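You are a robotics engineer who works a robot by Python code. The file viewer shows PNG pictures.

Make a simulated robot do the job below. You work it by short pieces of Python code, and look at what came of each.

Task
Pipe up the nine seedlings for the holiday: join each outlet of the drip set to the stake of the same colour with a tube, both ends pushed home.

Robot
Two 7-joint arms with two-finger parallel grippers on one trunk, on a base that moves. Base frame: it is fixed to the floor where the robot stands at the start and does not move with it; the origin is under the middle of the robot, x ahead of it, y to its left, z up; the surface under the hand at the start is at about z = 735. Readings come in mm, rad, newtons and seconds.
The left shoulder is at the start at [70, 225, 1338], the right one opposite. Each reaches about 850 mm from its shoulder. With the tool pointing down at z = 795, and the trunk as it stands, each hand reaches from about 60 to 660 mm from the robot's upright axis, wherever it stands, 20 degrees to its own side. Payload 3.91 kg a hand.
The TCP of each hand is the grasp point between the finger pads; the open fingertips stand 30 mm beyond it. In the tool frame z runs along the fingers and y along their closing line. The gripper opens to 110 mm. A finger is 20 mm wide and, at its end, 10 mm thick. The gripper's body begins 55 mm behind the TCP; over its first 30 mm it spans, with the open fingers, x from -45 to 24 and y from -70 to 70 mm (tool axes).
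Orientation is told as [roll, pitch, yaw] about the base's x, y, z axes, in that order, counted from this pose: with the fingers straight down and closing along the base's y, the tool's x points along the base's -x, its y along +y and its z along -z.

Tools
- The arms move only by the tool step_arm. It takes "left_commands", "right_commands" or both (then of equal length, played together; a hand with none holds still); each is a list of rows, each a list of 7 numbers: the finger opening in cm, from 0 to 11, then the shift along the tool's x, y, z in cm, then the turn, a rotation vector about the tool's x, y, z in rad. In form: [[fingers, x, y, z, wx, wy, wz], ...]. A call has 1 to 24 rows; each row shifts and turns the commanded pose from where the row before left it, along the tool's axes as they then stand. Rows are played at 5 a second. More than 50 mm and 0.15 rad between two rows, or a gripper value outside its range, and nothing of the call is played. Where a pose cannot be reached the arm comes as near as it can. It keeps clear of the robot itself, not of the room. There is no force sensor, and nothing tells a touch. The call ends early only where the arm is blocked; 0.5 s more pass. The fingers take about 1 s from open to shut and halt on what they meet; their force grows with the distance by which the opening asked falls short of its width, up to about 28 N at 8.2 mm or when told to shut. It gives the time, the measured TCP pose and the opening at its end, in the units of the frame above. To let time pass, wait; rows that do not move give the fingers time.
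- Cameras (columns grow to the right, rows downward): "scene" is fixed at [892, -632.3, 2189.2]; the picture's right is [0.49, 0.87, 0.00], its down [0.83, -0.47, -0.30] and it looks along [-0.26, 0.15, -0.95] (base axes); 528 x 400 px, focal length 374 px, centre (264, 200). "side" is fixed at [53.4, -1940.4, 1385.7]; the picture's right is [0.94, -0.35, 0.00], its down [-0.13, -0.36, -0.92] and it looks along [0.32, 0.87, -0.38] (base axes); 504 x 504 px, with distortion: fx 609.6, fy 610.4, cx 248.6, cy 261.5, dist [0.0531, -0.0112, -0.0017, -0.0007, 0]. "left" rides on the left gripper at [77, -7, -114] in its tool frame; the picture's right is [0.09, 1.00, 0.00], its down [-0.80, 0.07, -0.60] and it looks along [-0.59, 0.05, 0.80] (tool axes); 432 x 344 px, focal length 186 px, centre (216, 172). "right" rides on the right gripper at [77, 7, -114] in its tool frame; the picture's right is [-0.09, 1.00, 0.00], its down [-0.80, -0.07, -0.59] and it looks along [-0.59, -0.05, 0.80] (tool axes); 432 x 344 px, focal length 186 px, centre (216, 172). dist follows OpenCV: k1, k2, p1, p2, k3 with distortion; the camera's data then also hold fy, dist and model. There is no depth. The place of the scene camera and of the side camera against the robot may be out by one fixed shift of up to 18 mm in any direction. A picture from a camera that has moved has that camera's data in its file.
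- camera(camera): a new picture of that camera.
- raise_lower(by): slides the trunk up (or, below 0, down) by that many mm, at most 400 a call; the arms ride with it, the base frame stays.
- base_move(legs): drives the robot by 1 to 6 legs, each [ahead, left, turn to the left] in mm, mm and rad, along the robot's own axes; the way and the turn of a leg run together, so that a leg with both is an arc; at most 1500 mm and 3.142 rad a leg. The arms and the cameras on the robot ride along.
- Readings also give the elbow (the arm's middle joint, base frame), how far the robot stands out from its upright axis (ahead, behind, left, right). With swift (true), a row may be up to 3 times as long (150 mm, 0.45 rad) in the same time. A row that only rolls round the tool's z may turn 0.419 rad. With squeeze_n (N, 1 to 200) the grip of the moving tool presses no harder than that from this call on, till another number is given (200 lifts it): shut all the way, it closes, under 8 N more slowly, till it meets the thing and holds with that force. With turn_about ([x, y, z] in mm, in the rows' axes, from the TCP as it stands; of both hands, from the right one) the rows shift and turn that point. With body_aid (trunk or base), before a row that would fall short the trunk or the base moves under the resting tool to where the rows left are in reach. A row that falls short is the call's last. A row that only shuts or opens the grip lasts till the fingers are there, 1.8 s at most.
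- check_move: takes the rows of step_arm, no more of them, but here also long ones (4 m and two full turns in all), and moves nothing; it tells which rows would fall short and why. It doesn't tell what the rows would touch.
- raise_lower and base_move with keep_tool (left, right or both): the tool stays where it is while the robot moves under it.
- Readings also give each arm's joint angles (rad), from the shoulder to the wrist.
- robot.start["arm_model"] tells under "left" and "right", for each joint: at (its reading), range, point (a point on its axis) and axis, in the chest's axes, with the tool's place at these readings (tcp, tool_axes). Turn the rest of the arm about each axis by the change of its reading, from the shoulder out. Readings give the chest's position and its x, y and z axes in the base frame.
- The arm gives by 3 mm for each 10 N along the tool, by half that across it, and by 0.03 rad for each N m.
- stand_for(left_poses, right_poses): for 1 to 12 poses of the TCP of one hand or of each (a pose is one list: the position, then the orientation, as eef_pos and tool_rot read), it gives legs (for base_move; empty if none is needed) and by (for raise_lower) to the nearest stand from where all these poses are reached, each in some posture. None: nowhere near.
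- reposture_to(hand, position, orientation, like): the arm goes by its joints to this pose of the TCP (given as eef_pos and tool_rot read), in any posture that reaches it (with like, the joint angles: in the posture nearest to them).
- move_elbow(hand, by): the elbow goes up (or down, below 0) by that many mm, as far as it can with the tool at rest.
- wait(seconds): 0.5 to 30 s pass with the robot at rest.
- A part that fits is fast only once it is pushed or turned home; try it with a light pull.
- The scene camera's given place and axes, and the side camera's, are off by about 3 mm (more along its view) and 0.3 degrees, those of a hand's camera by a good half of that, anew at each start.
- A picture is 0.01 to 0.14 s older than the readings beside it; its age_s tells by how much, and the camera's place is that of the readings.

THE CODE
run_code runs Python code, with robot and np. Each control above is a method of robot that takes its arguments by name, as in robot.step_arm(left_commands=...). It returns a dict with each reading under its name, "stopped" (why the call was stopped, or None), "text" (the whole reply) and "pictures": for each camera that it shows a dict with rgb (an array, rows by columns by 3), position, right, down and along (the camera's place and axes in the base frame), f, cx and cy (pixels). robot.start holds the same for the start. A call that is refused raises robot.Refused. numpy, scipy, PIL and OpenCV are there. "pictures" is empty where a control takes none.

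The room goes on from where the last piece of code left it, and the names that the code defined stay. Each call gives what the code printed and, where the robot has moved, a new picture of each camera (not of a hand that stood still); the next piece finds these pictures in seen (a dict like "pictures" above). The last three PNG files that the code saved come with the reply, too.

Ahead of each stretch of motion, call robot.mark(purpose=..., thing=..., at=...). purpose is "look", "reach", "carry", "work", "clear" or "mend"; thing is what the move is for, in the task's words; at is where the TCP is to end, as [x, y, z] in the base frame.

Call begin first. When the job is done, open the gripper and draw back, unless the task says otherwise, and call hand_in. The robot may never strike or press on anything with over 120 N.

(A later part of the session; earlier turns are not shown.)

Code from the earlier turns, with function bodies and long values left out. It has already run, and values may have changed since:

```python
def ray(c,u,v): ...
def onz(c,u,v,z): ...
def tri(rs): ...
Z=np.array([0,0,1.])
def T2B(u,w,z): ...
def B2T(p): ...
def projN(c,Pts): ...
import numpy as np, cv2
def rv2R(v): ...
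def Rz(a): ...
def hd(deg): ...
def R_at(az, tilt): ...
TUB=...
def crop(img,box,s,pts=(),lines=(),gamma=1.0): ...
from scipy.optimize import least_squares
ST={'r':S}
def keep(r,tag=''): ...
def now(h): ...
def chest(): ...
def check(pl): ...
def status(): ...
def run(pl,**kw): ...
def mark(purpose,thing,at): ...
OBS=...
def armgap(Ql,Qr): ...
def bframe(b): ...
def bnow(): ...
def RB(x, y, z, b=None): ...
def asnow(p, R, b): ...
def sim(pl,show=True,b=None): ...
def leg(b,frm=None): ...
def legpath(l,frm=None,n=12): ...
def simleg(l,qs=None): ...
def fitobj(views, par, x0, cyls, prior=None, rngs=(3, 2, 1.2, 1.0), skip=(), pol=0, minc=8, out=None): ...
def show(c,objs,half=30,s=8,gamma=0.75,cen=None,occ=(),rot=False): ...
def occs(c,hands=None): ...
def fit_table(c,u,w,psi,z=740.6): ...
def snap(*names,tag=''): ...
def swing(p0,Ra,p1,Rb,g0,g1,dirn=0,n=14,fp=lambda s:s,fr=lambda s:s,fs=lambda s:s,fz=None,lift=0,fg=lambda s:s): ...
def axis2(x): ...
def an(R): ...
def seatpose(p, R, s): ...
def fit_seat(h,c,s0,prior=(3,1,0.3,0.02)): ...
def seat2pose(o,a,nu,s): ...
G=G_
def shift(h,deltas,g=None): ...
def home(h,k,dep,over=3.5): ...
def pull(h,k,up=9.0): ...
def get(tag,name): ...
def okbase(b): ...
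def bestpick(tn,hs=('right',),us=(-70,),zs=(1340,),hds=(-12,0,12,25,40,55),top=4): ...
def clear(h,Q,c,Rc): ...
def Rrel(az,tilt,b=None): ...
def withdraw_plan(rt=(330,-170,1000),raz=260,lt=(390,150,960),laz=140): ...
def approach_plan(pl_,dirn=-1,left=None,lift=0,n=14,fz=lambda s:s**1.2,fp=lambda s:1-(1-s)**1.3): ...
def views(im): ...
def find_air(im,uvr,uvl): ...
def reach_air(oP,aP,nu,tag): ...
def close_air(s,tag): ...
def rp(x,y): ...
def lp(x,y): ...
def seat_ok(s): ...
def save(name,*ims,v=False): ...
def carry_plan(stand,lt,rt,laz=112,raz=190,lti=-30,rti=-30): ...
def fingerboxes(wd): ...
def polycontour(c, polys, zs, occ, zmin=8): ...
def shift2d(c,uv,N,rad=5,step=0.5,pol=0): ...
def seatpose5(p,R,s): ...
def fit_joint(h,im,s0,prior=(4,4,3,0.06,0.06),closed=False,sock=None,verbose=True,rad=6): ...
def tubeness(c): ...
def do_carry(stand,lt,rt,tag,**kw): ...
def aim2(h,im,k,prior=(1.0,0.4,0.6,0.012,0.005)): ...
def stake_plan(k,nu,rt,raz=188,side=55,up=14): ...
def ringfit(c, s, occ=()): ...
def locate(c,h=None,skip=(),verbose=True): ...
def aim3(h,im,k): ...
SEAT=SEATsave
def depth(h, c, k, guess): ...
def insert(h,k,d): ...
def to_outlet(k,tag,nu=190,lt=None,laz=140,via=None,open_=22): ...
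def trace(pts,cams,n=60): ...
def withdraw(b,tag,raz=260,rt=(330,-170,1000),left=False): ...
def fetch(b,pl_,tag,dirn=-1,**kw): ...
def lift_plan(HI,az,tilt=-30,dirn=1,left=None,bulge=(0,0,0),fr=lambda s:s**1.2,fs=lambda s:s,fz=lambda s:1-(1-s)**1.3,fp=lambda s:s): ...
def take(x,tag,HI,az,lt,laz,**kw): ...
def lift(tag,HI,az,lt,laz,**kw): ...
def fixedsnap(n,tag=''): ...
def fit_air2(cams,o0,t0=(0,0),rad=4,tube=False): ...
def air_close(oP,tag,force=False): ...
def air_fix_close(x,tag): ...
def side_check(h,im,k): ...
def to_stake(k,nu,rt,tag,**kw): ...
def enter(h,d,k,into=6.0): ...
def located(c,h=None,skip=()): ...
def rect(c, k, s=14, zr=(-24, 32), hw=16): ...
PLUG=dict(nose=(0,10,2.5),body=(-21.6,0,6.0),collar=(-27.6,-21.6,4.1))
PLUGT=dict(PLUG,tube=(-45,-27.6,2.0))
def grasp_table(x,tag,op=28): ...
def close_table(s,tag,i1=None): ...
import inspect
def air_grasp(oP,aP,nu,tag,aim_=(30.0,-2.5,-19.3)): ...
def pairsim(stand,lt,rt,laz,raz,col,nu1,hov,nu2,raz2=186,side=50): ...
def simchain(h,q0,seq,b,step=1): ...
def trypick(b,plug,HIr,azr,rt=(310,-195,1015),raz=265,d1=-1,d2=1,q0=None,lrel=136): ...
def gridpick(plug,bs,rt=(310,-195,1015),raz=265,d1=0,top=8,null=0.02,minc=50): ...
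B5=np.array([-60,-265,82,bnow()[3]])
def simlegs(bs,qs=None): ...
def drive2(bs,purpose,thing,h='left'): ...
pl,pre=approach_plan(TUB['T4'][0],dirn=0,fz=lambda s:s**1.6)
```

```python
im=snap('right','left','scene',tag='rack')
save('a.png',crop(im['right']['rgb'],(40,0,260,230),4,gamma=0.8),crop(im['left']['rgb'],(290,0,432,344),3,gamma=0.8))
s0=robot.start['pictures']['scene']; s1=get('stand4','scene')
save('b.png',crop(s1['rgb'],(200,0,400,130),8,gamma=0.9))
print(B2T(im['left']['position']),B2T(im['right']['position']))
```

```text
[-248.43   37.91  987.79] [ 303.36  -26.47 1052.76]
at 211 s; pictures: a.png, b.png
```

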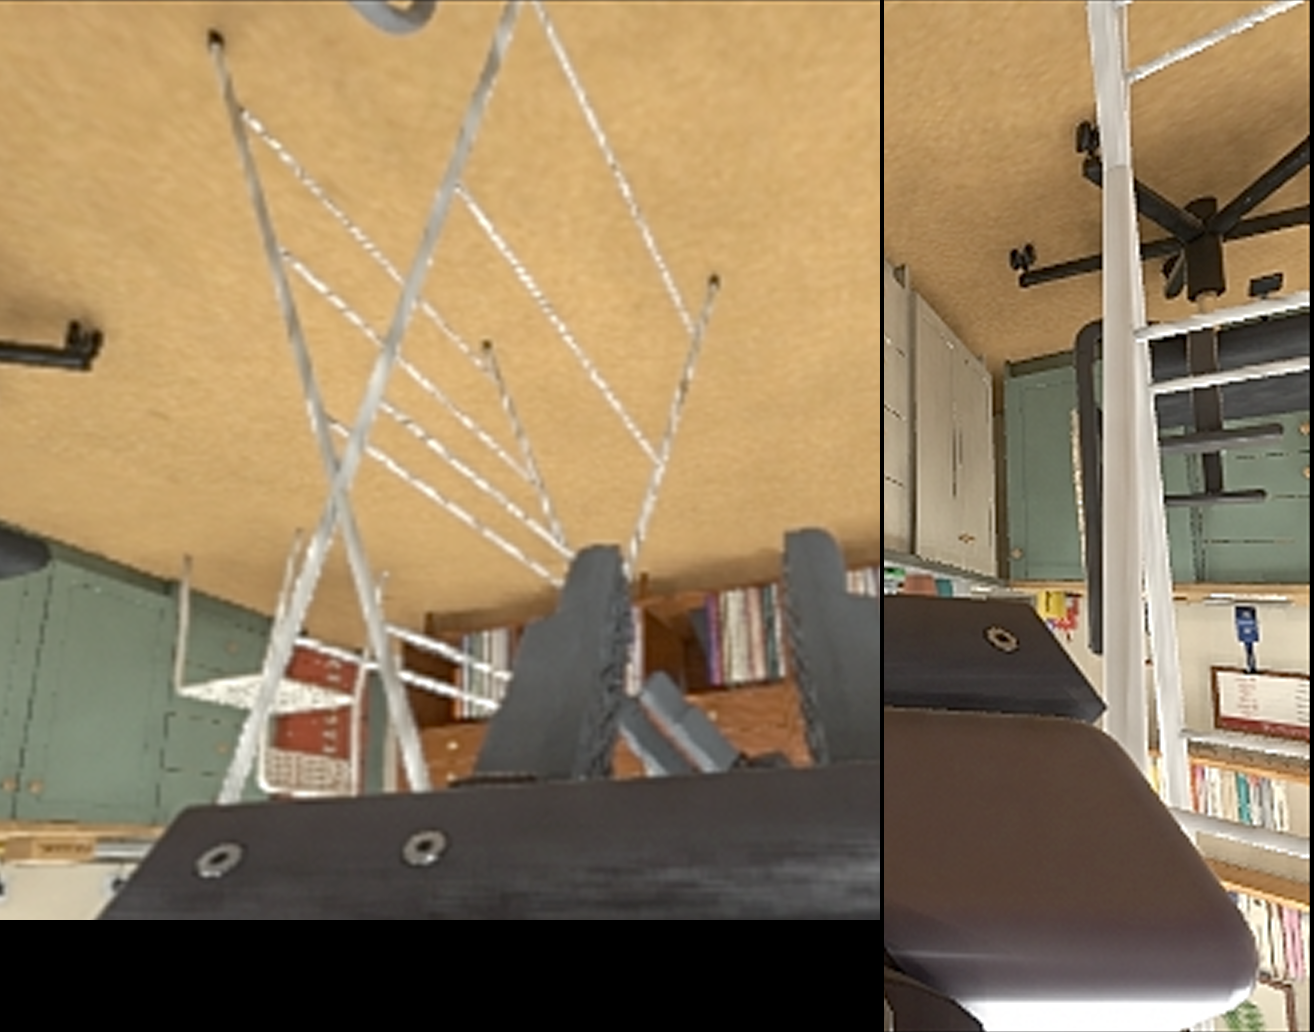

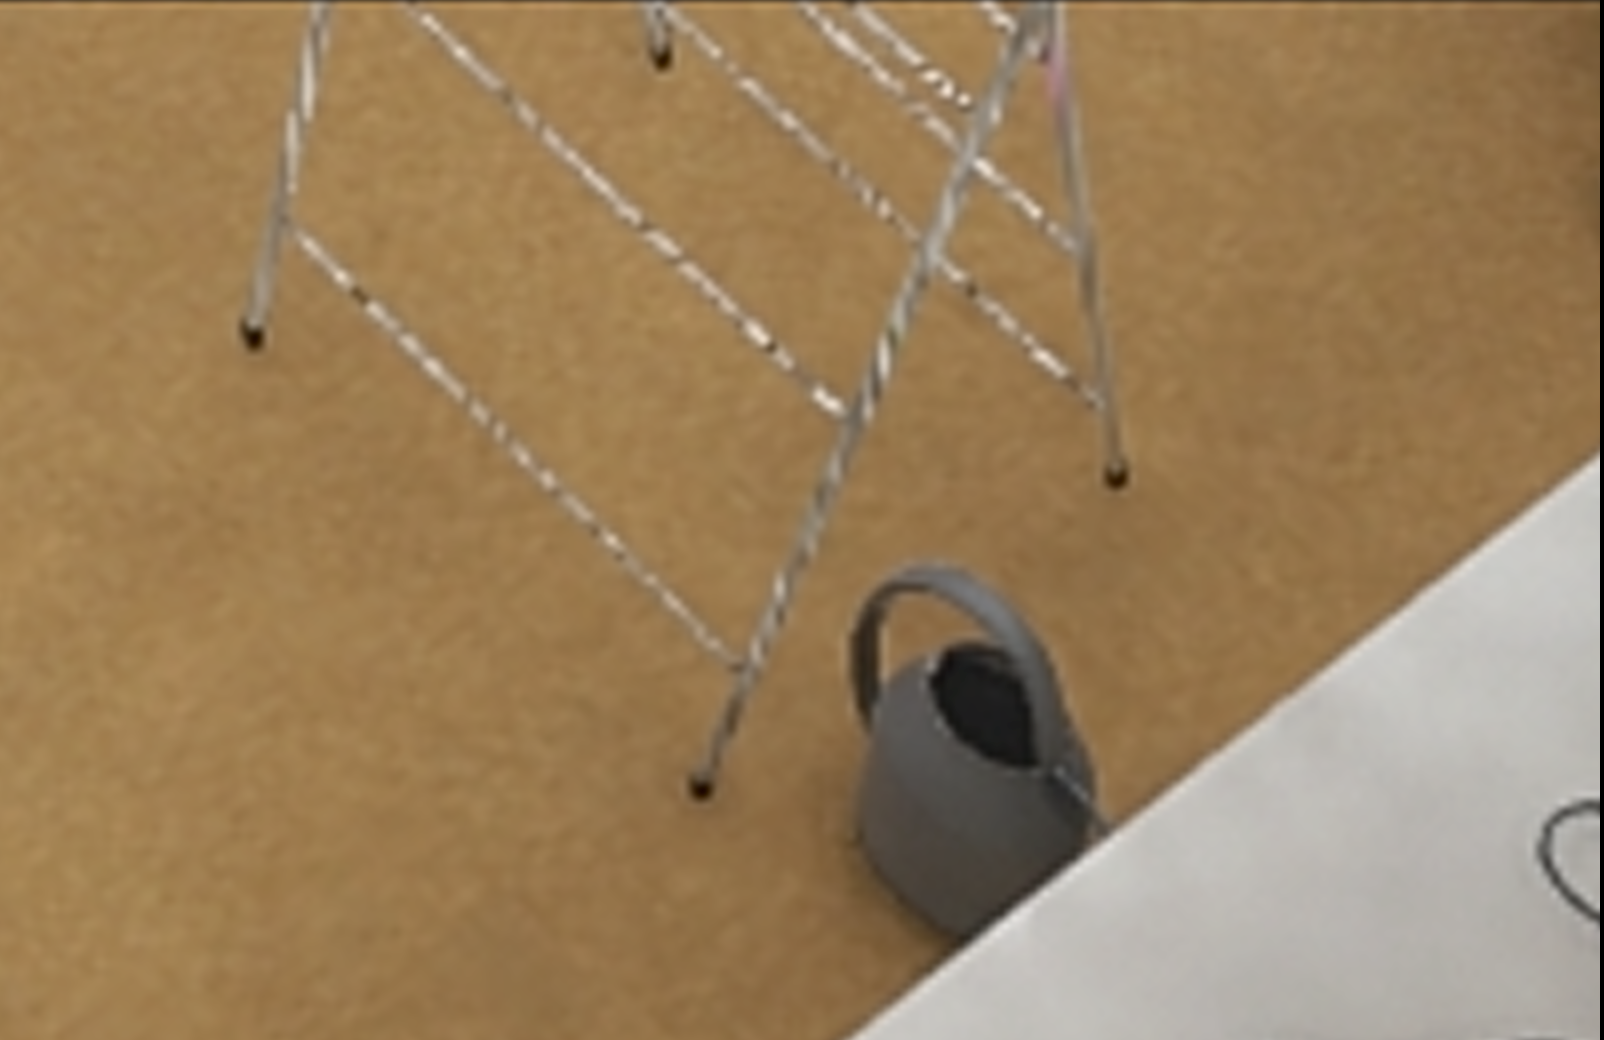

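```python
feet=[B2T(onz(s1,200+x/8,y/8,5)) for x,y in ((701,788),(1116,476),(253,336),(661,56))]
print(np.round(feet))
c=im['right']
# the near side frame: plane through the two near feet
A_,B_=T2B(*feet[0]),T2B(*feet[1]); nrm=np.cross(B_-A_,Z); nrm/=np.linalg.norm(nrm)
def onplane(c,u,v):
    o_,d_=ray(c,u,v); return B2T(o_+d_*((A_-o_)@nrm)/(d_@nrm)).round()
for x,y in ((215,40),(340,490),(230,800),(420,785),(515,5)): print(onplane(c,40+x/4,y/4))
OBS['rack']=((-860,-200),(235,760),(0,1600))
for h in ('left','right'): print(h,{k_:int(v.min()) for k_,v in clear(h,np.array(ST['r'][h+'_joint angles'])[None],*chest()).items()})
```

```text
[[-210.  238.    5.]
 [-212.  718.    5.]
 [-809.  236.    5.]
 [-811.  714.    5.]]
[-212.  702.   23.]
[-211.  466.  688.]
[-212.  564.  970.]
[-211.  366.  974.]
[-210.  281.  173.]
left {'table': 491, 'chest': 849, 'pot': 803, 'monitor': 875, 'fan': 552, 'fanbase': 591, 'tank': 1267, 'rack': 67, 'leaves': 785, 'router': 826, 'trestle': 1251, 'set': 1113, 'tubes': 1142, 'laptop': 955}
right {'table': 293, 'chest': 328, 'pot': 277, 'monitor': 208, 'fan': 277, 'fanbase': 422, 'tank': 850, 'rack': 423, 'leaves': 85, 'router': 496, 'trestle': 1278, 'set': 880, 'tubes': 901, 'laptop': 559}
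at 211 s; pictures: none, as the robot has not moved
```

```python
mark('reach','tube',pre); run(pl)
im=snap('right','left',tag='pre5'); x,i1=fit_table(im['right'],*TUB['T4'][0],z=741.8); save('a.png',i1); status()
```

```text
right off [-0.43 -0.36 -1.9 ] rot 0.008
plug [ 410.25 -258.66 -119.29] sd [0.09 0.13 0.38] (106, 0.22686974749676464) {np.str_('body'): -0.07, np.str_('nose'): 0.04, np.str_('collar'): -0.1}
left [-148.41  135.26  960.  ] az,tilt [-138.25  -44.98] w 41.9 q [-0.38  0.89 -0.23  2.24 -0.55 -0.52  0.79] elb [-506.04 -191.46 1153.2 ]
right [ 424.03 -233.92  792.6 ] az,tilt [-118.41   45.15] w 31.4 q [ 0.64  1.2  -1.73  1.21 -1.24  0.3   1.85] elb [ 454.54 -199.41 1235.8 ]
base [ -52.91 -273.54] 82.2 chest [ -54.91 -268.39 1339.  ] t 214.7
at 215 s; pictures: scene, right, side, a.png
```

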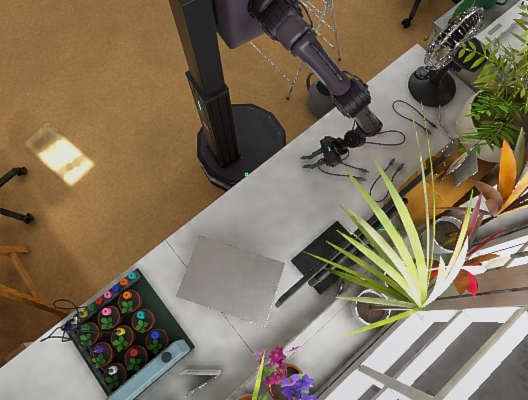

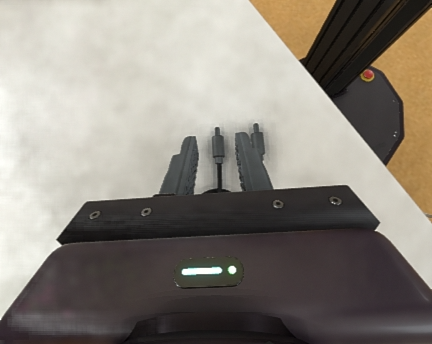

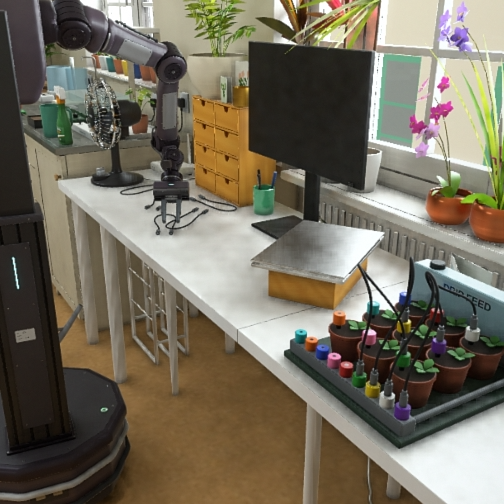

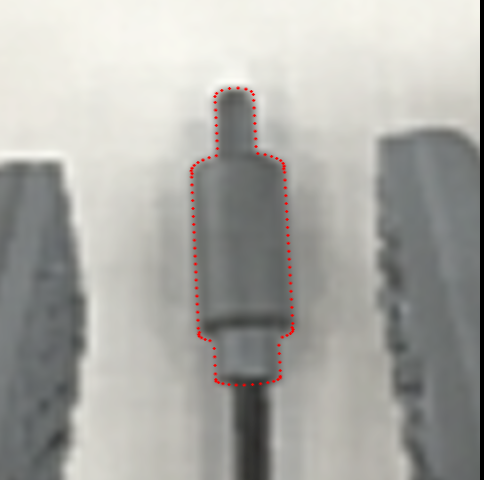

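```python
def takerel(x,tag,HIr=(480,-242,1120),azr=236,ltr=(446,4,935),lazr=138,**kw):
    h_=bnow()[2]; return take(x,tag,B2T(RB(*HIr)),azr+h_,B2T(RB(*ltr)),lazr+h_,**kw)
im=takerel(x,'5',dirn=0,fp=lambda s:s**1.3)
```

```text
right off [1.21 0.07 0.8 ] rot 0.011
plug [ 411.95 -258.43 -118.69] sd [0.09 0.11 0.36] (122, 0.2946318212403011) {np.str_('body'): 0.11, np.str_('nose'): -0.04, np.str_('collar'): 0.28}
seat [ 32.38  -0.38 -23.42] tcp z 765.3
right width 11.4 None
right seat a,y,n [ 32.21  -0.18 -23.39] lean -0.3 sd [0.2  0.12 0.3 ] (38, 0.20242298701955463)
right 16 rows; err 0.0 margin 0.21 camgap 153 q [ 1.18  1.28 -1.08  1.99 -1.22  0.1   1.29] near {'table': 65, 'leaves': 82}
left 16 rows; err 0.0 margin 0.30 camgap 138 q [ 0.34  0.66 -1.    1.94 -0.36 -0.73  0.88] near {'rack': 58}
arm gap 238
every row is in reach
right off [-2.17 -0.54 -2.1 ] rot 0.006
left off [-2.58  0.41 -1.1 ] rot 0.006
left [ -0.58 169.45 933.9 ] az,tilt [-139.52  -45.03] w 41.9 q [ 0.01  0.46 -0.65  1.94 -0.4  -0.8   0.54] elb [-391.46 -133.6  1065.9 ]
right [ 248.25  168.12 1118.  ] az,tilt [-42.21 -29.79] w 11.4 q [ 1.21  1.3  -1.12  2.01 -1.2   0.09  1.31] elb [ 468.56 -175.36 1313.2 ]
base [ -52.91 -273.54] 82.2 chest [ -56.04 -267.36 1341.8 ] t 222.3
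at 223 s; pictures: scene, right, left, side, a.png, b.png
```

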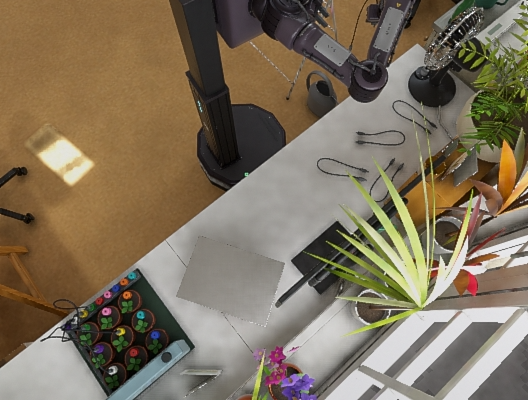

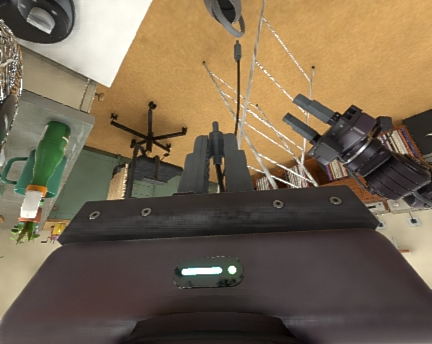

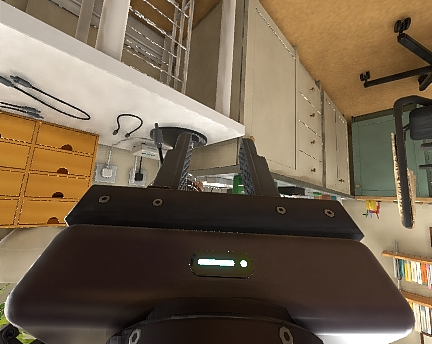

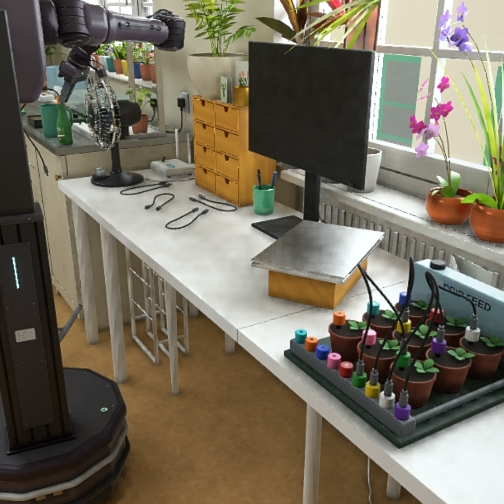

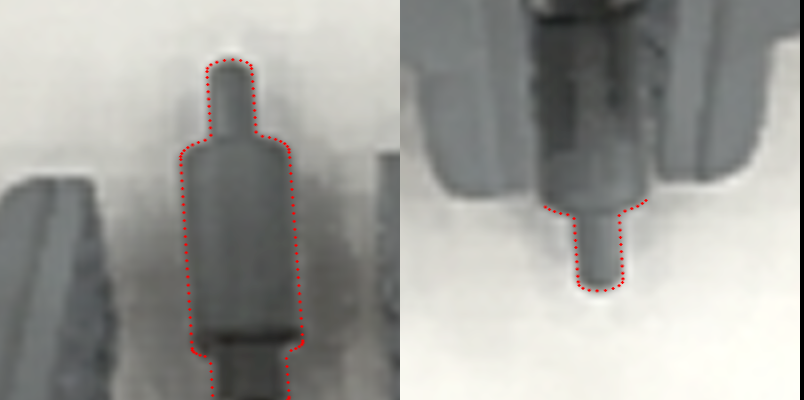

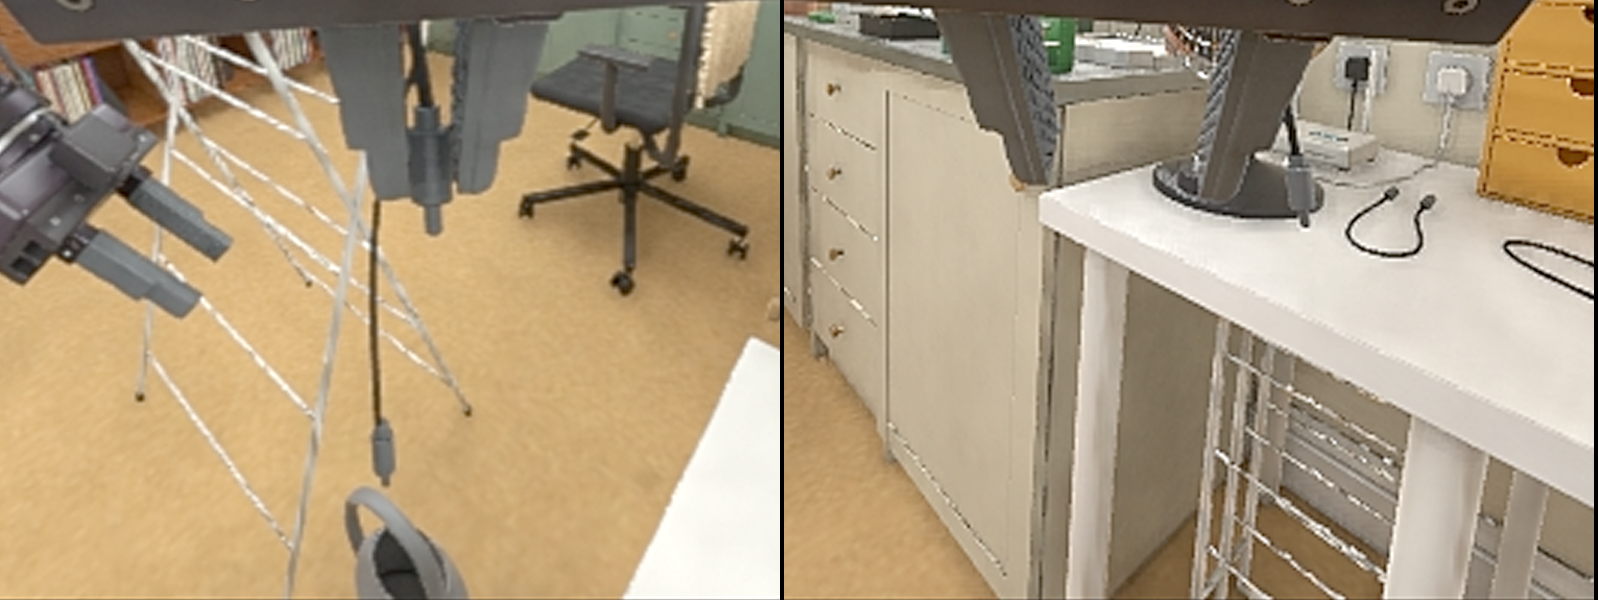

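```python
ima=im; im=snap('right','left',tag='hi5b')
o0=tri([ray(im['right'],*rp(385,470)),ray(im['left'],*lp(1303,208))]); print(B2T(o0[0]),o0[1])
oPa,aPa,_=fit_air2([ima['right'],ima['left']],o0[0],(0,0),tube=True)
oP,aP,ims=fit_air2([im['right'],im['left']],o0[0],(0,0),tube=True); save('a.png',*ims)
```

```text
[169.8  197.29 857.57] [np.float64(0.3428484915695543), np.float64(0.34284849156949876)]
shoulder [170.65 196.39 858.84] lean u,w deg [ 2.67 -1.57] sd [0.29 0.19 0.44] [0.74 0.52] (112, 0.49361410002964107)
shoulder [174.46 201.09 851.2 ] lean u,w deg [ 7.16 -9.71] sd [2.68 1.89 1.27] [4.5  2.49] (72, 0.40617143072848966)
at 224 s; pictures: a.png
```

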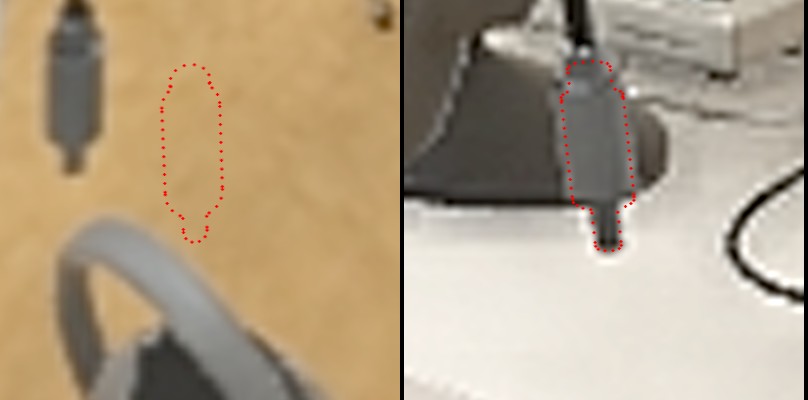

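```python
keep(robot.wait(seconds=3)); ima=snap('right','left',tag='hi5c'); im=snap('right','left',tag='hi5d'); imb=snap('right','left',tag='hi5e')
save('a.png',*[crop(i_['right']['rgb'],(200,20,280,100),5,gamma=0.7)[::-1,::-1] for i_ in (ima,im,imb)])
views(imb)
```

```text
at 228 s; pictures: scene, side, a.png, b.png
```

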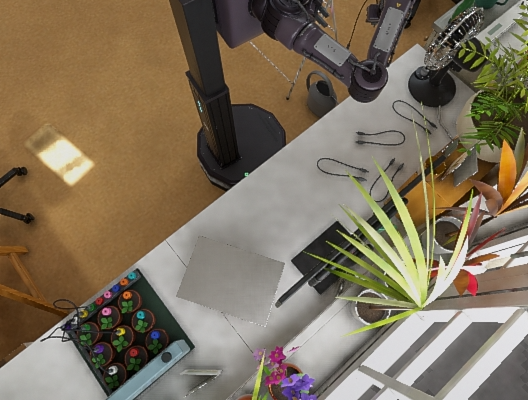

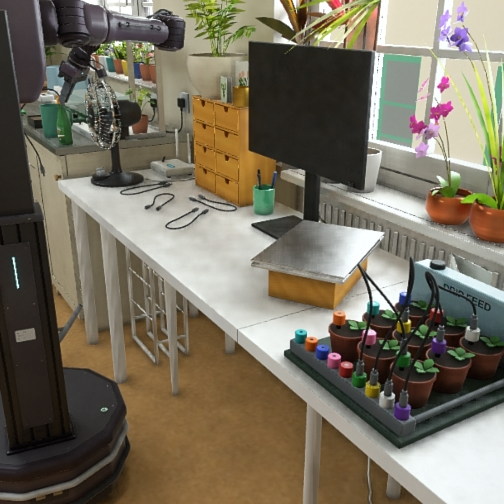

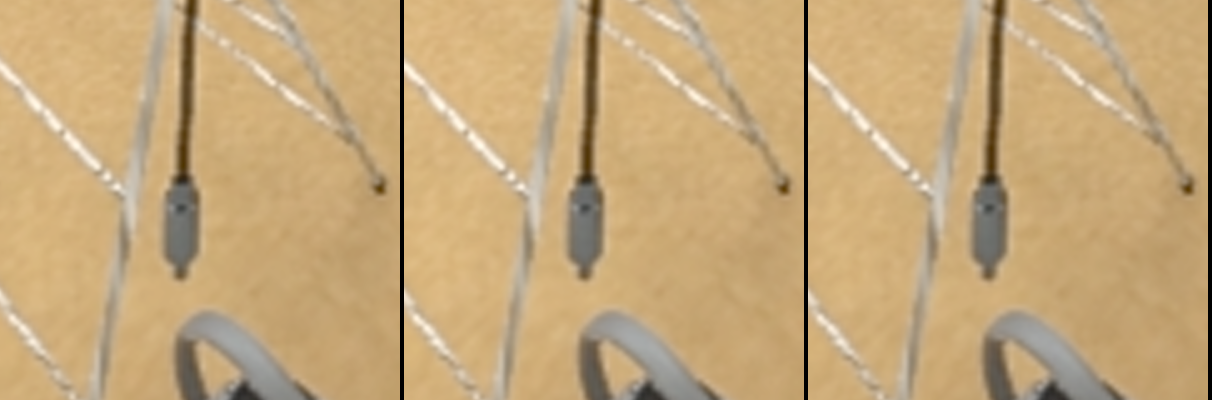

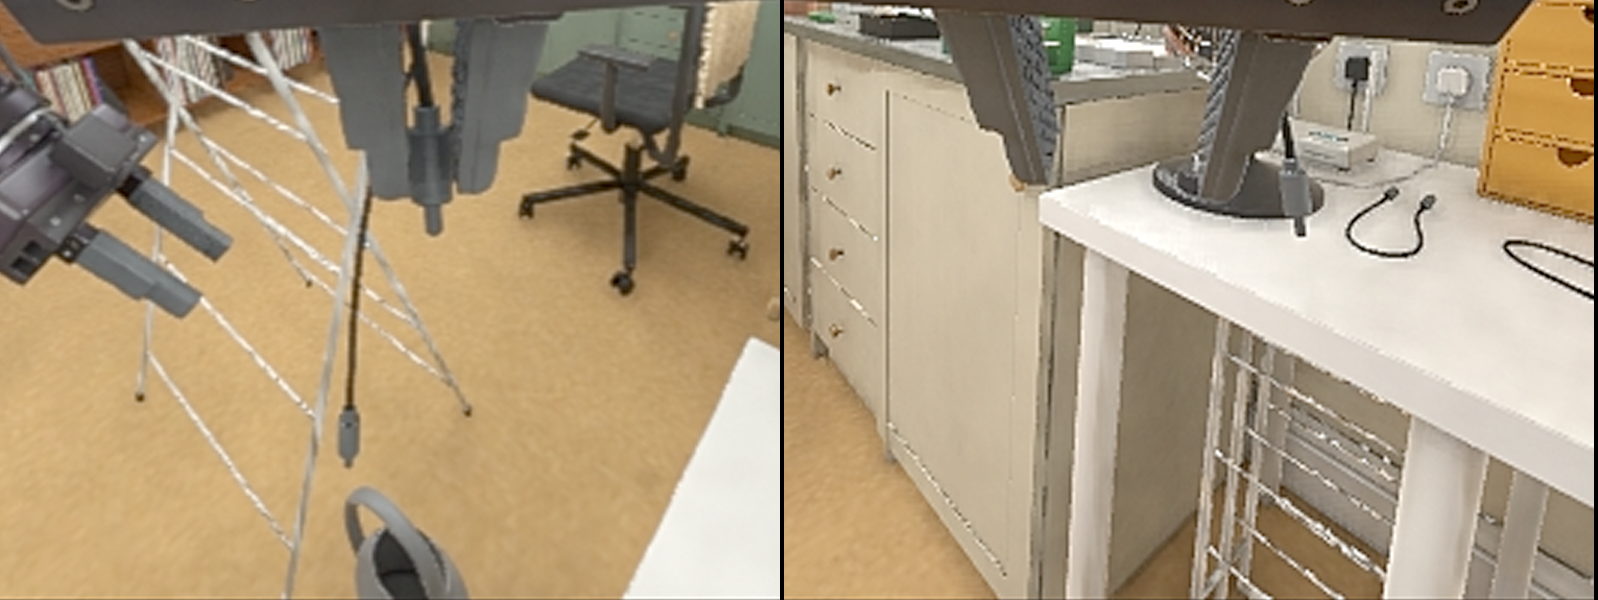

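```python
im=imb; o0=tri([ray(im['right'],*rp(348,455)),ray(im['left'],*lp(1298,214))]); print(B2T(o0[0]),o0[1])
oP,aP,ims=fit_air2([im['right'],im['left']],o0[0],(0,0),tube=True); save('a.png',*ims)
```

```text
[148.88 188.51 861.28] [np.float64(1.7764172524333726), np.float64(1.7764172524334507)]
shoulder [148.31 188.73 862.2 ] lean u,w deg [-1.72 -7.11] sd [0.24 0.17 0.3 ] [0.62 0.46] (127, 0.39242758884340795)
at 228 s; pictures: a.png
```

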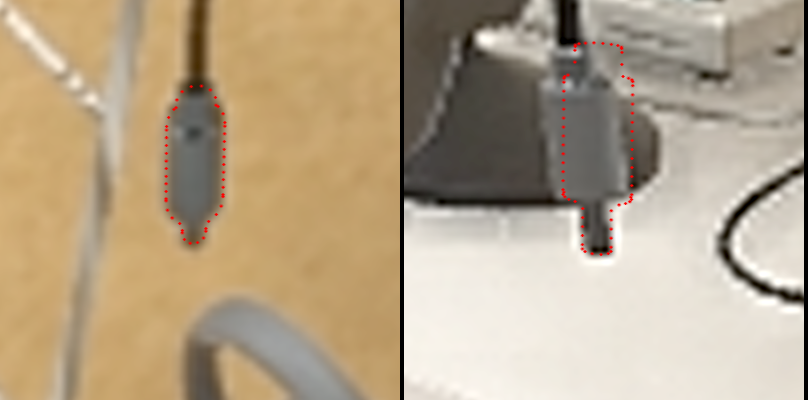

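```python
print(PLUG,PLUGT)
def fit_air3(im,ptsr,ptsl,pol=0):
    # pts: (nose tip centre, collar top centre) in the pixels of views()
    obs=[(im['right'],np.array([rp(*q) for q in ptsr])),(im['left'],np.array([lp(*q) for q in ptsl]))]
    o0=tri([ray(c,*q[0]) for c,q in obs])[0]+Z*10
    f=lambda x:np.concatenate([(projN(c,np.array([x[:3]+axis2(x[3:])*10,x[:3]-axis2(x[3:])*27]))-q).ravel() for c,q in obs])
    x=least_squares(f,np.r_[o0,0,0]).x; print('manual',B2T(x[:3]),np.degrees(np.arctan(x[3:])),f(x).round(1))
    vs=[(c,occs(c)) for c,q in obs]
    x,sd,q=fitobj(vs,lambda x,i:(x[:3],axis2(x[3:5])),x,PLUGT,prior=(2,2,2,0.06,0.06),skip=('tube',),pol=pol,rngs=(1.2,1,0.8))
    o_,a_=x[:3],axis2(x[3:]); print('shoulder',B2T(o_),'lean',np.degrees(np.arctan(x[3:5])),q)
    return o_,a_,[show(c,[(o_,a_,PLUG)],half=25,occ=oc,rot=True) for c,oc in vs]
oP,aP,ims=fit_air3(im,[(348,464),(349,410)],[(1301,235),(1288,158)]); save('a.png',*ims)
```

```text
{'nose': (0, 10, 2.5), 'body': (-21.6, 0, 6.0), 'collar': (-27.6, -21.6, 4.1)} {'nose': (0, 10, 2.5), 'body': (-21.6, 0, 6.0), 'collar': (-27.6, -21.6, 4.1), 'tube': (-45, -27.6, 2.0)}
manual [147.57 189.23 862.09] [  4.39 -13.61] [-0.1  0.3 -0.5  1.  -0.2  0.  -0.9 -0.9]
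shoulder [147.58 189.28 861.62] lean [  5.46 -12.97] (123, 0.3410855980039873)
at 228 s; pictures: a.png
```

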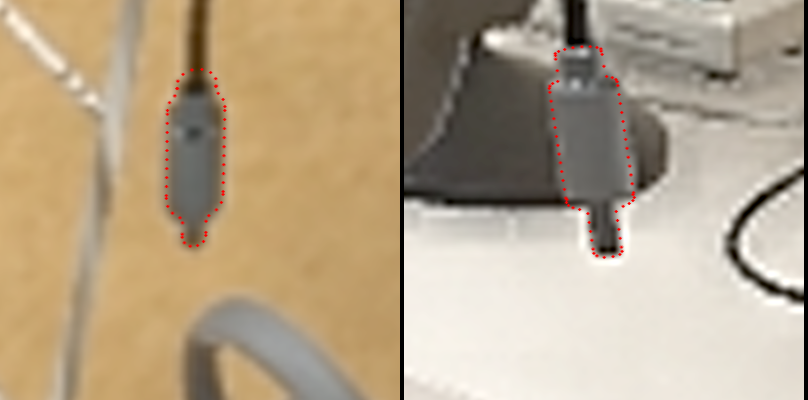

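```python
aP=axis2(np.tan(np.radians([3.8,-11.3])))
good5=air_grasp(oP,aP,217,'5',aim_=(30.8,-0.5,-19.0)); print(good5)
```

```text
left 6 rows; err 0.0 margin 0.58 camgap 129 q [ 0.39  0.18 -0.89  1.44 -0.53 -0.67  0.81] near {}
arm gap 150
every row is in reach
left off [ 1.36  2.08 -2.58] rot 0.013
left seat [ 31.47  -1.18 -18.15] lean n,y [ 2.17 -0.7 ] sd [0.18 0.09 0.5 ] shift [ 1.46 -3.4   3.79] {'p1': (120, 0.44), 'f2': (46, 0.46), 'p2': (16, 0.21)}
left width 11.5 None
left seat [ 35.22  -0.41 -17.23] lean n,y [ 1.99 -0.11] sd [0.24 0.1  0.45] shift [-0.39 -1.29  1.03] {'p1': (54, 0.28), 'f2': (23, 0.39), 'p2': (13, 0.23)}
[ 35.22  -0.41 -17.69   0.04]
True
at 231 s; pictures: scene, left, side, a.png
```

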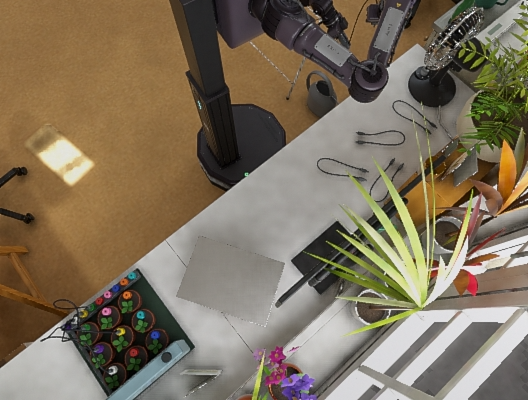

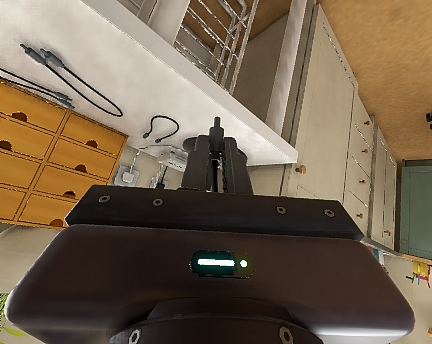

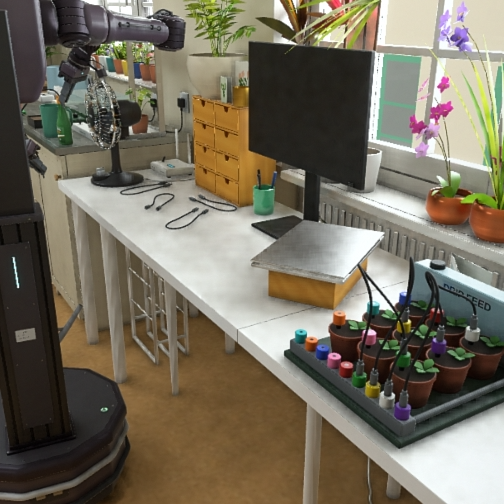

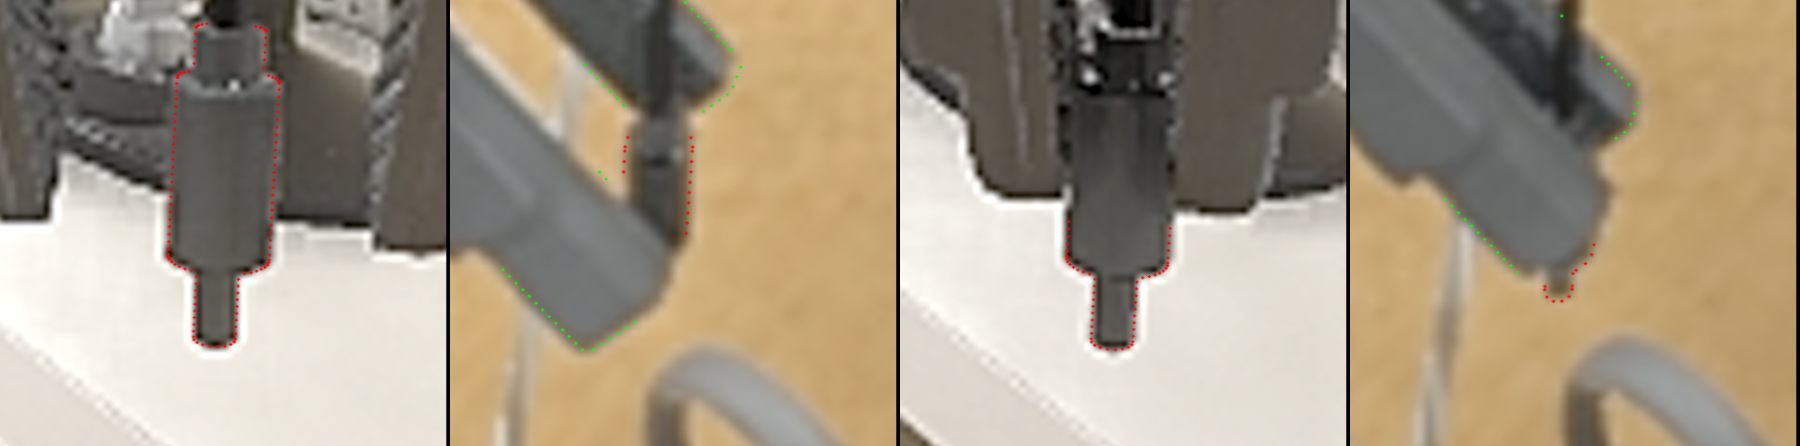

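```python
def pairsim(stand,lt,rt,laz,raz,col,nu1,hov,nu2,raz2=188,side=40):
    stand=np.array(list(stand[:3])+[bnow()[3]],float)
    cl_,Rl_=asnow(T2B(*lt),R_at(laz,-30),stand); cr_,Rr_=asnow(T2B(*rt),R_at(raz,-30),stand); q={}
    for h,(p_,R_) in (('left',(cl_,Rl_)),('right',(cr_,Rr_))):
        L,t=simchain(h,ST['r'][h+'_joint angles'],swing(*now(h),p_,R_,0,0,n=10),bnow()); print(' carry',h,t); q[h]=L[-1]
    print(' gap',armgap(q['left'][None],q['right'][None]).min().round(), 'plugs',np.linalg.norm(cl_-cr_).round())
    ph,Rh=seat2pose(G['s_'+col],-Z,nu1,SEAT['left']); po,Ro=seat2pose(G['o_'+col],-Z,nu2,SEAT['right'])
    Ll,t=simchain('left',q['left'],swing(T2B(*lt),R_at(laz,-30),ph+hd(nu1)*side+Z*31,Rh,0,0,n=10)+[(ph+Z*17,Rh),(ph,Rh)],stand); print(' stake',t)
    Lr,t=simchain('right',q['right'],swing(T2B(*rt),R_at(raz,-30),T2B(*hov),R_at(raz2,-42),0,0,n=12),stand); print(' hover',t,'gap',armgap(Ll,Lr).min().round(),'plugs',np.linalg.norm(ph-T2B(*hov)).round())
    L,t=simchain('right',Lr[-1],swing(T2B(*hov),R_at(raz2,-42),po,Ro,0,0,n=10),stand); print(' outlet',t)
    return q
for st in ((-90,-1000,-12),(-70,-1020,-12),(-90,-980,-18)):
    print(st); q=pairsim(st,(485,-1115,1010),(275,-1195,1055),108,190,'red',112,(285,-1182,955),186)
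simlegs([(-100,-650,20),st],q)
```

```text
(-90, -1000, -12)
 carry left err 0.0 marg 0.24 camgap 131 q [ 0.95  0.35 -0.91  1.3  -1.23 -0.47  1.04] near {'rack': -17}
 carry right err 0.0 marg 0.14 camgap 160 q [ 1.58  0.92 -1.8   2.37 -1.11 -0.6   2.51] near {}
 gap 136.0 plugs 229.0
 stake err 0.0 marg 0.32 camgap 151 q [ 1.04  0.09 -1.57  0.58 -0.4   0.2   1.01] near {'tank': 22, 'set': 55, 'tubes': -15, 'laptop': 53}
 hover err 0.0 marg 0.15 camgap 144 q [ 0.78  1.02 -1.62  2.21 -0.05 -0.96  1.38] near {'tubes': 11} gap 138.0 plugs 286.0
 outlet err 0.0 marg 0.34 camgap 139 q [ 0.33  0.81 -1.35  1.76  0.28 -0.66  0.96] near {'set': 8, 'tubes': -15}
(-70, -1020, -12)
 carry left err 0.0 marg 0.22 camgap 131 q [ 0.9   0.42 -0.89  1.43 -1.25 -0.48  1.09] near {'rack': -30}
 carry right err 0.0 marg 0.09 camgap 160 q [ 1.59  0.83 -1.81  2.42 -1.18 -0.64  2.67] near {}
 gap 136.0 plugs 229.0
 stake err 0.0 marg 0.30 camgap 151 q [ 0.98  0.24 -1.47  0.82 -0.43  0.08  0.95] near {'tank': 22, 'set': 55, 'tubes': -15, 'laptop': 53}
 hover err 0.0 marg 0.10 camgap 141 q [ 0.92  0.97 -1.85  2.25  0.09 -1.03  1.38] near {'tubes': 11} gap 138.0 plugs 286.0
 outlet err 0.0 marg 0.31 camgap 138 q [ 0.37  0.8  -1.48  1.79  0.39 -0.7   0.95] near {'set': 8, 'tubes': -15}
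(-90, -980, -18)
 carry left err 0.0 marg 0.24 camgap 131 q [ 0.9   0.44 -0.86  1.38 -1.23 -0.49  1.1 ] near {'rack': -50}
 carry right err 0.0 marg 0.22 camgap 160 q [ 1.58  0.86 -1.79  2.29 -1.05 -0.54  2.38] near {}
 gap 136.0 plugs 229.0
 stake err 0.0 marg 0.33 camgap 151 q [ 0.99  0.23 -1.45  0.73 -0.41  0.1   0.99] near {'tank': 22, 'set': 55, 'tubes': -15, 'laptop': 53}
 hover err 0.0 marg 0.22 camgap 146 q [ 0.77  0.96 -1.53  2.15 -0.19 -0.89  1.39] near {'tubes': 11} gap 138.0 plugs 286.0
 outlet err 0.0 marg 0.40 camgap 142 q [ 0.38  0.75 -1.34  1.7   0.16 -0.61  0.95] near {'set': 8, 'tubes': -15}
legs [[-339.15, -213.73, -1.08], [4.32, -336.25, -0.66]] u -100 -22 {'left': {'rack': -4, 'tubes': 42}, 'right': {'leaves': 61, 'tubes': 23}}
at 231 s; pictures: none, as the robot has not moved
```

```python
drive2([(-110,-640,18)],'carry','tube','left')
STAND=np.array([-90,-985,-17,bnow()[3]])
im=do_carry(STAND,(485,-1115,1010),(275,-1190,1055),'5',laz=108,raz=190)
```

```text
legs [[-335.16, -205.49, -1.12]] u -110 -26 {'left': {}, 'right': {'leaves': 56}}
None
left [ 382.6  -602.85  892.7 ] az,tilt [153.38 -41.43] w 11.5 q [ 0.25  0.07 -0.71  1.45 -0.54 -0.76  0.59] elb [ -33.84 -366.38 1051.8 ]
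right [ 420.56 -715.07 1119.4 ] az,tilt [-105.37  -29.85] w 11.3 q [ 1.21  1.3  -1.12  2.02 -1.2   0.09  1.31] elb [  211.71 -1068.69  1314.8 ]
base [-106.18 -638.85] 19.0 chest [-104.31 -640.83 1341.  ] t 234.8
left 8 rows; err 0.0 margin 0.15 camgap 131 q [ 0.79  0.33 -0.63  1.34 -1.32 -0.65  0.98] near {}
right 8 rows; err 0.0 margin 0.22 camgap 160 q [ 1.4   0.86 -1.6   2.3  -1.18 -0.6   2.39] near {}
arm gap 94
every row is in reach
plug gap [241, 221, 208, 202, 203, 210, 221, 227]
left {'leaves': 108, 'tubes': 41}
right {'tubes': 30}
leg [  13.52 -348.5    -0.63] u range -99.0 -72.0 end [ -90. -985.  -17. 1341.]
left off [-0.65 -0.06 -1.5 ] rot 0.003
right off [ 2.02  0.71 -0.6 ] rot 0.004
None
left [  478.15 -1121.5   1008.7 ] az,tilt [107.43 -30.02] w 11.1 q [ 0.67  0.18 -0.37  1.34 -1.42 -0.87  0.86] elb [ 246.04 -800.45 1117.3 ]
right [  269.98 -1194.23  1054.7 ] az,tilt [-170.52  -29.91] w 11.3 q [ 1.15  0.86 -1.33  2.3  -1.31 -0.67  2.34] elb [   24.28 -1480.09  1261.8 ]
base [ -91.62 -981.77] -17.8 chest [ -87.88 -985.72 1342.2 ] t 240.7
at 242 s; pictures: scene, right, left, side, a.png
```

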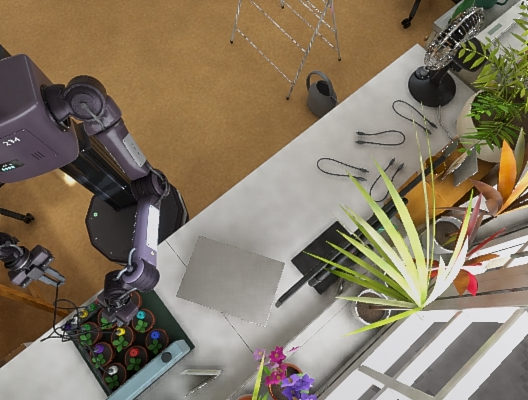

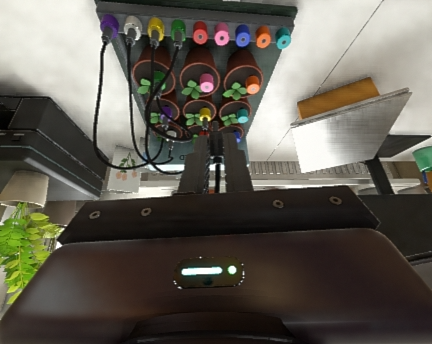

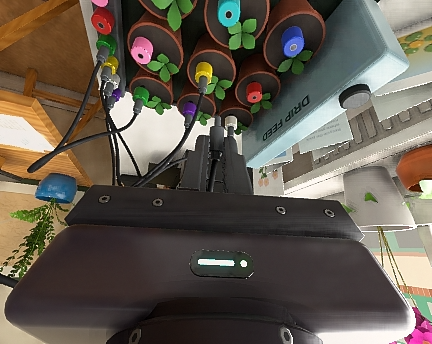

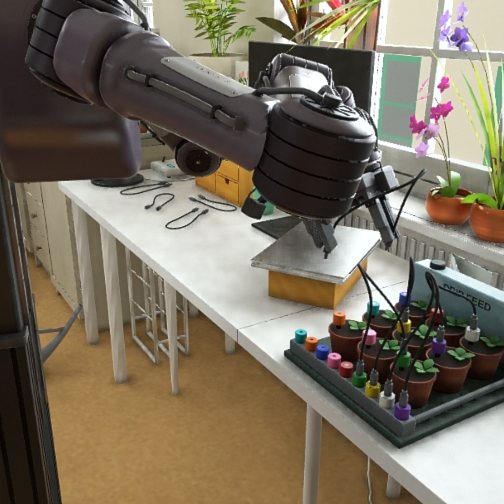

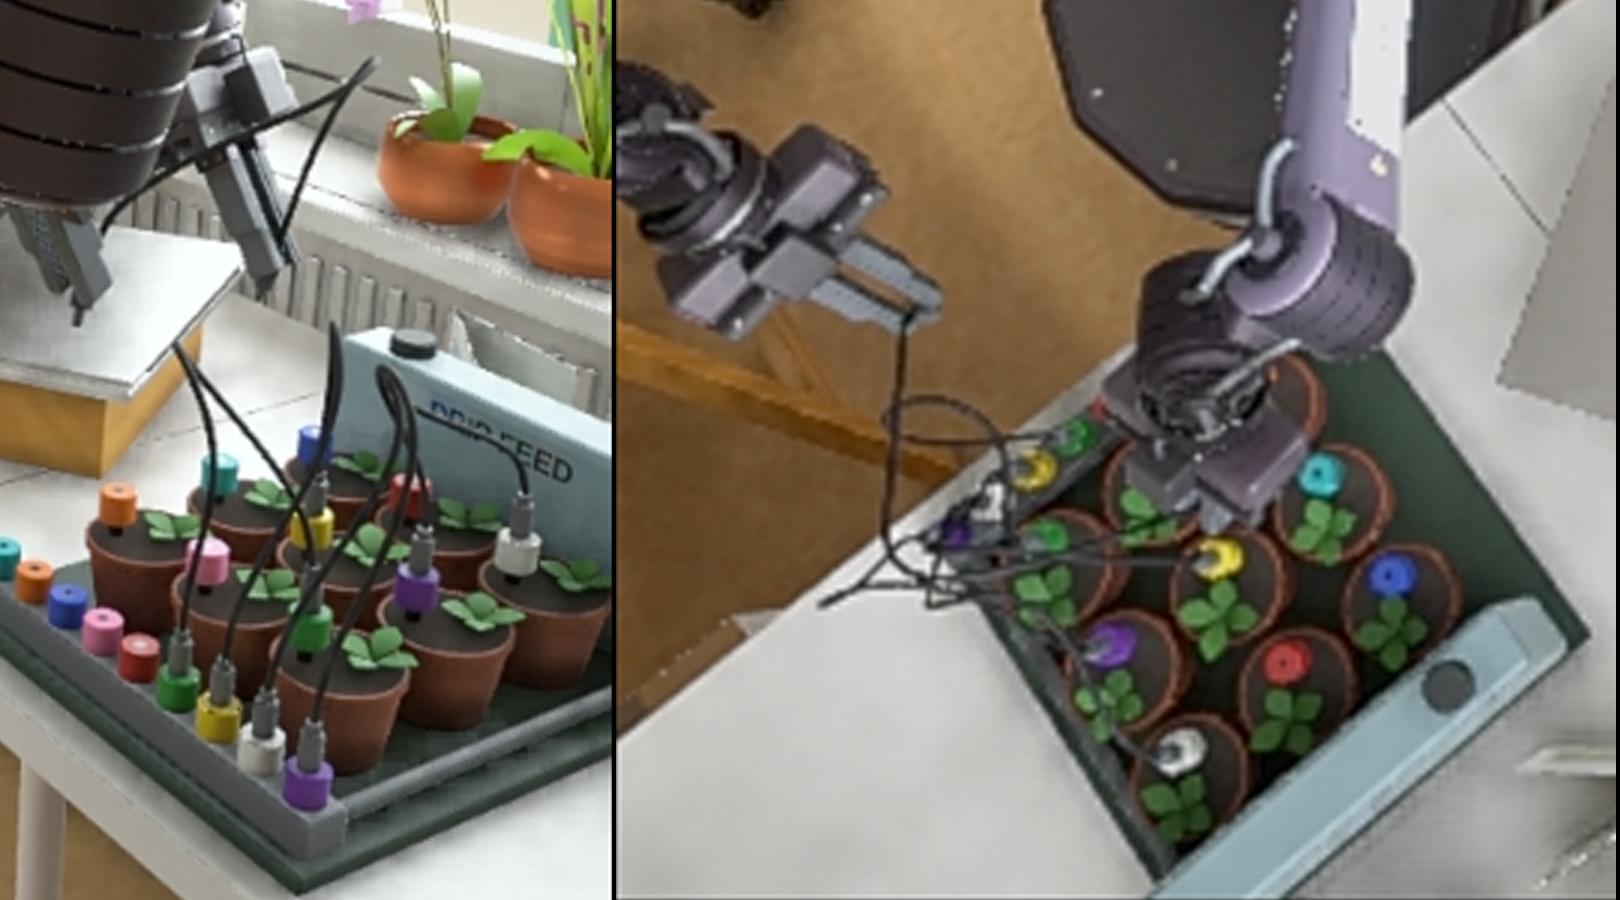

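```python
s_l,i1=fit_seat('left',im['left'],SEAT['left'],prior=(2.0,0.4,0.1,0.005)); s_r,i2=fit_seat('right',im['right'],SEAT['right'],prior=(2.0,0.4,0.1,0.005))
ca=get('airc5','left'); 
save('a.png',i1,i2,crop(ca['rgb'],(186,105,246,185),7,gamma=0.6)[::-1,::-1],crop(im['left']['rgb'],(186,105,246,185),7,gamma=0.6)[::-1,::-1])
print(SEAT)
```

```text
left seat a,y,n [ 36.34  -0.05 -17.68] lean 2.1 sd [0.18 0.11 0.1 ] (53, 0.41302160486315237)
right seat a,y,n [ 32.85   0.19 -23.39] lean -0.2 sd [0.2  0.16 0.1 ] (36, 0.34896641905252784)
{'left': array([ 35.22,  -0.41, -17.69,   0.04]), 'right': array([ 32.21,  -0.18, -23.39,  -0.  ])}
at 242 s; pictures: a.png
```

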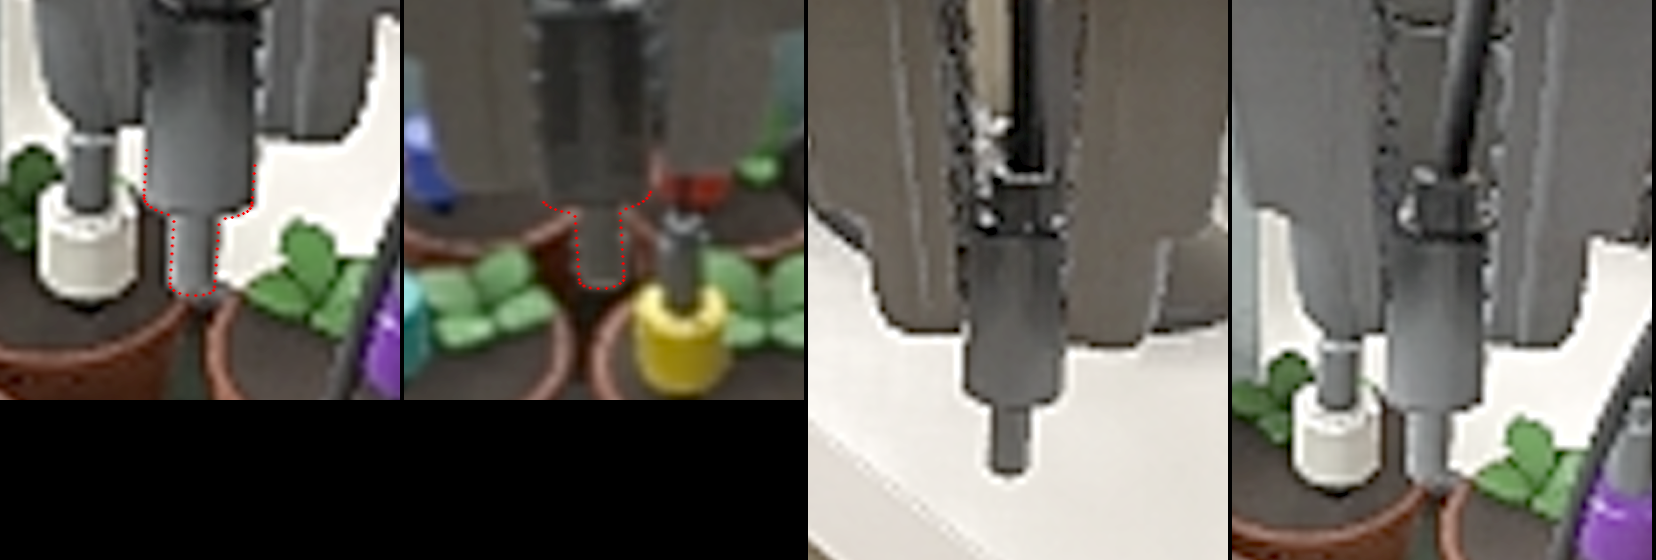

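```python
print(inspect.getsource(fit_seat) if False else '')
c=im['left']; F=an(c['tR'])
o_,a_=seatpose(c['tp'],c['tR'],SEAT['left']); print('axis in a,y,n',a_@F)
piv=o_-a_*16
for dl in (-8,-4,0,4,8):
    a2=rv2R(np.cross(F[:,0],F[:,2])*np.radians(dl))@a_; o2=piv+a2*16
    print(dl,(a2@F).round(3),'tip px',projN(c,(o2+a2*10)[None])[0].round(2),'shoulder',projN(c,o2[None])[0].round(2),'collar',projN(c,(o2-a2*27.6)[None])[0].round(2))
o3,a3=seatpose(c['tp'],c['tR'],s_l); print('fit now: tip',projN(c,(o3+a3*10)[None])[0].round(2),projN(c,o3[None])[0].round(2))
sd_=im['side']; uv=projN(sd_,o_[None])[0]; print(uv)
save('a.png',show(sd_,[(o_,a_,PLUG)],half=16,s=20),show(im['scene'],[(o_,a_,PLUG)],half=16,s=20))
```

```text
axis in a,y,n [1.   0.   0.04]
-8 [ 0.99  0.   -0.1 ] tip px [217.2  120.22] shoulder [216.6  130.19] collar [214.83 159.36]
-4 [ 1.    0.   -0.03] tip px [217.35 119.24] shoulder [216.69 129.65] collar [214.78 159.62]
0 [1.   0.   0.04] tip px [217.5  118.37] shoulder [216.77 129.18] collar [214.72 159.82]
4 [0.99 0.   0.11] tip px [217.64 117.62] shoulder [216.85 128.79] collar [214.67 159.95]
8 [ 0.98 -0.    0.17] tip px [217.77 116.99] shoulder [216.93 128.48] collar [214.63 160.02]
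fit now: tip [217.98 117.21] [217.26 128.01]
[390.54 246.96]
at 242 s; pictures: a.png
```

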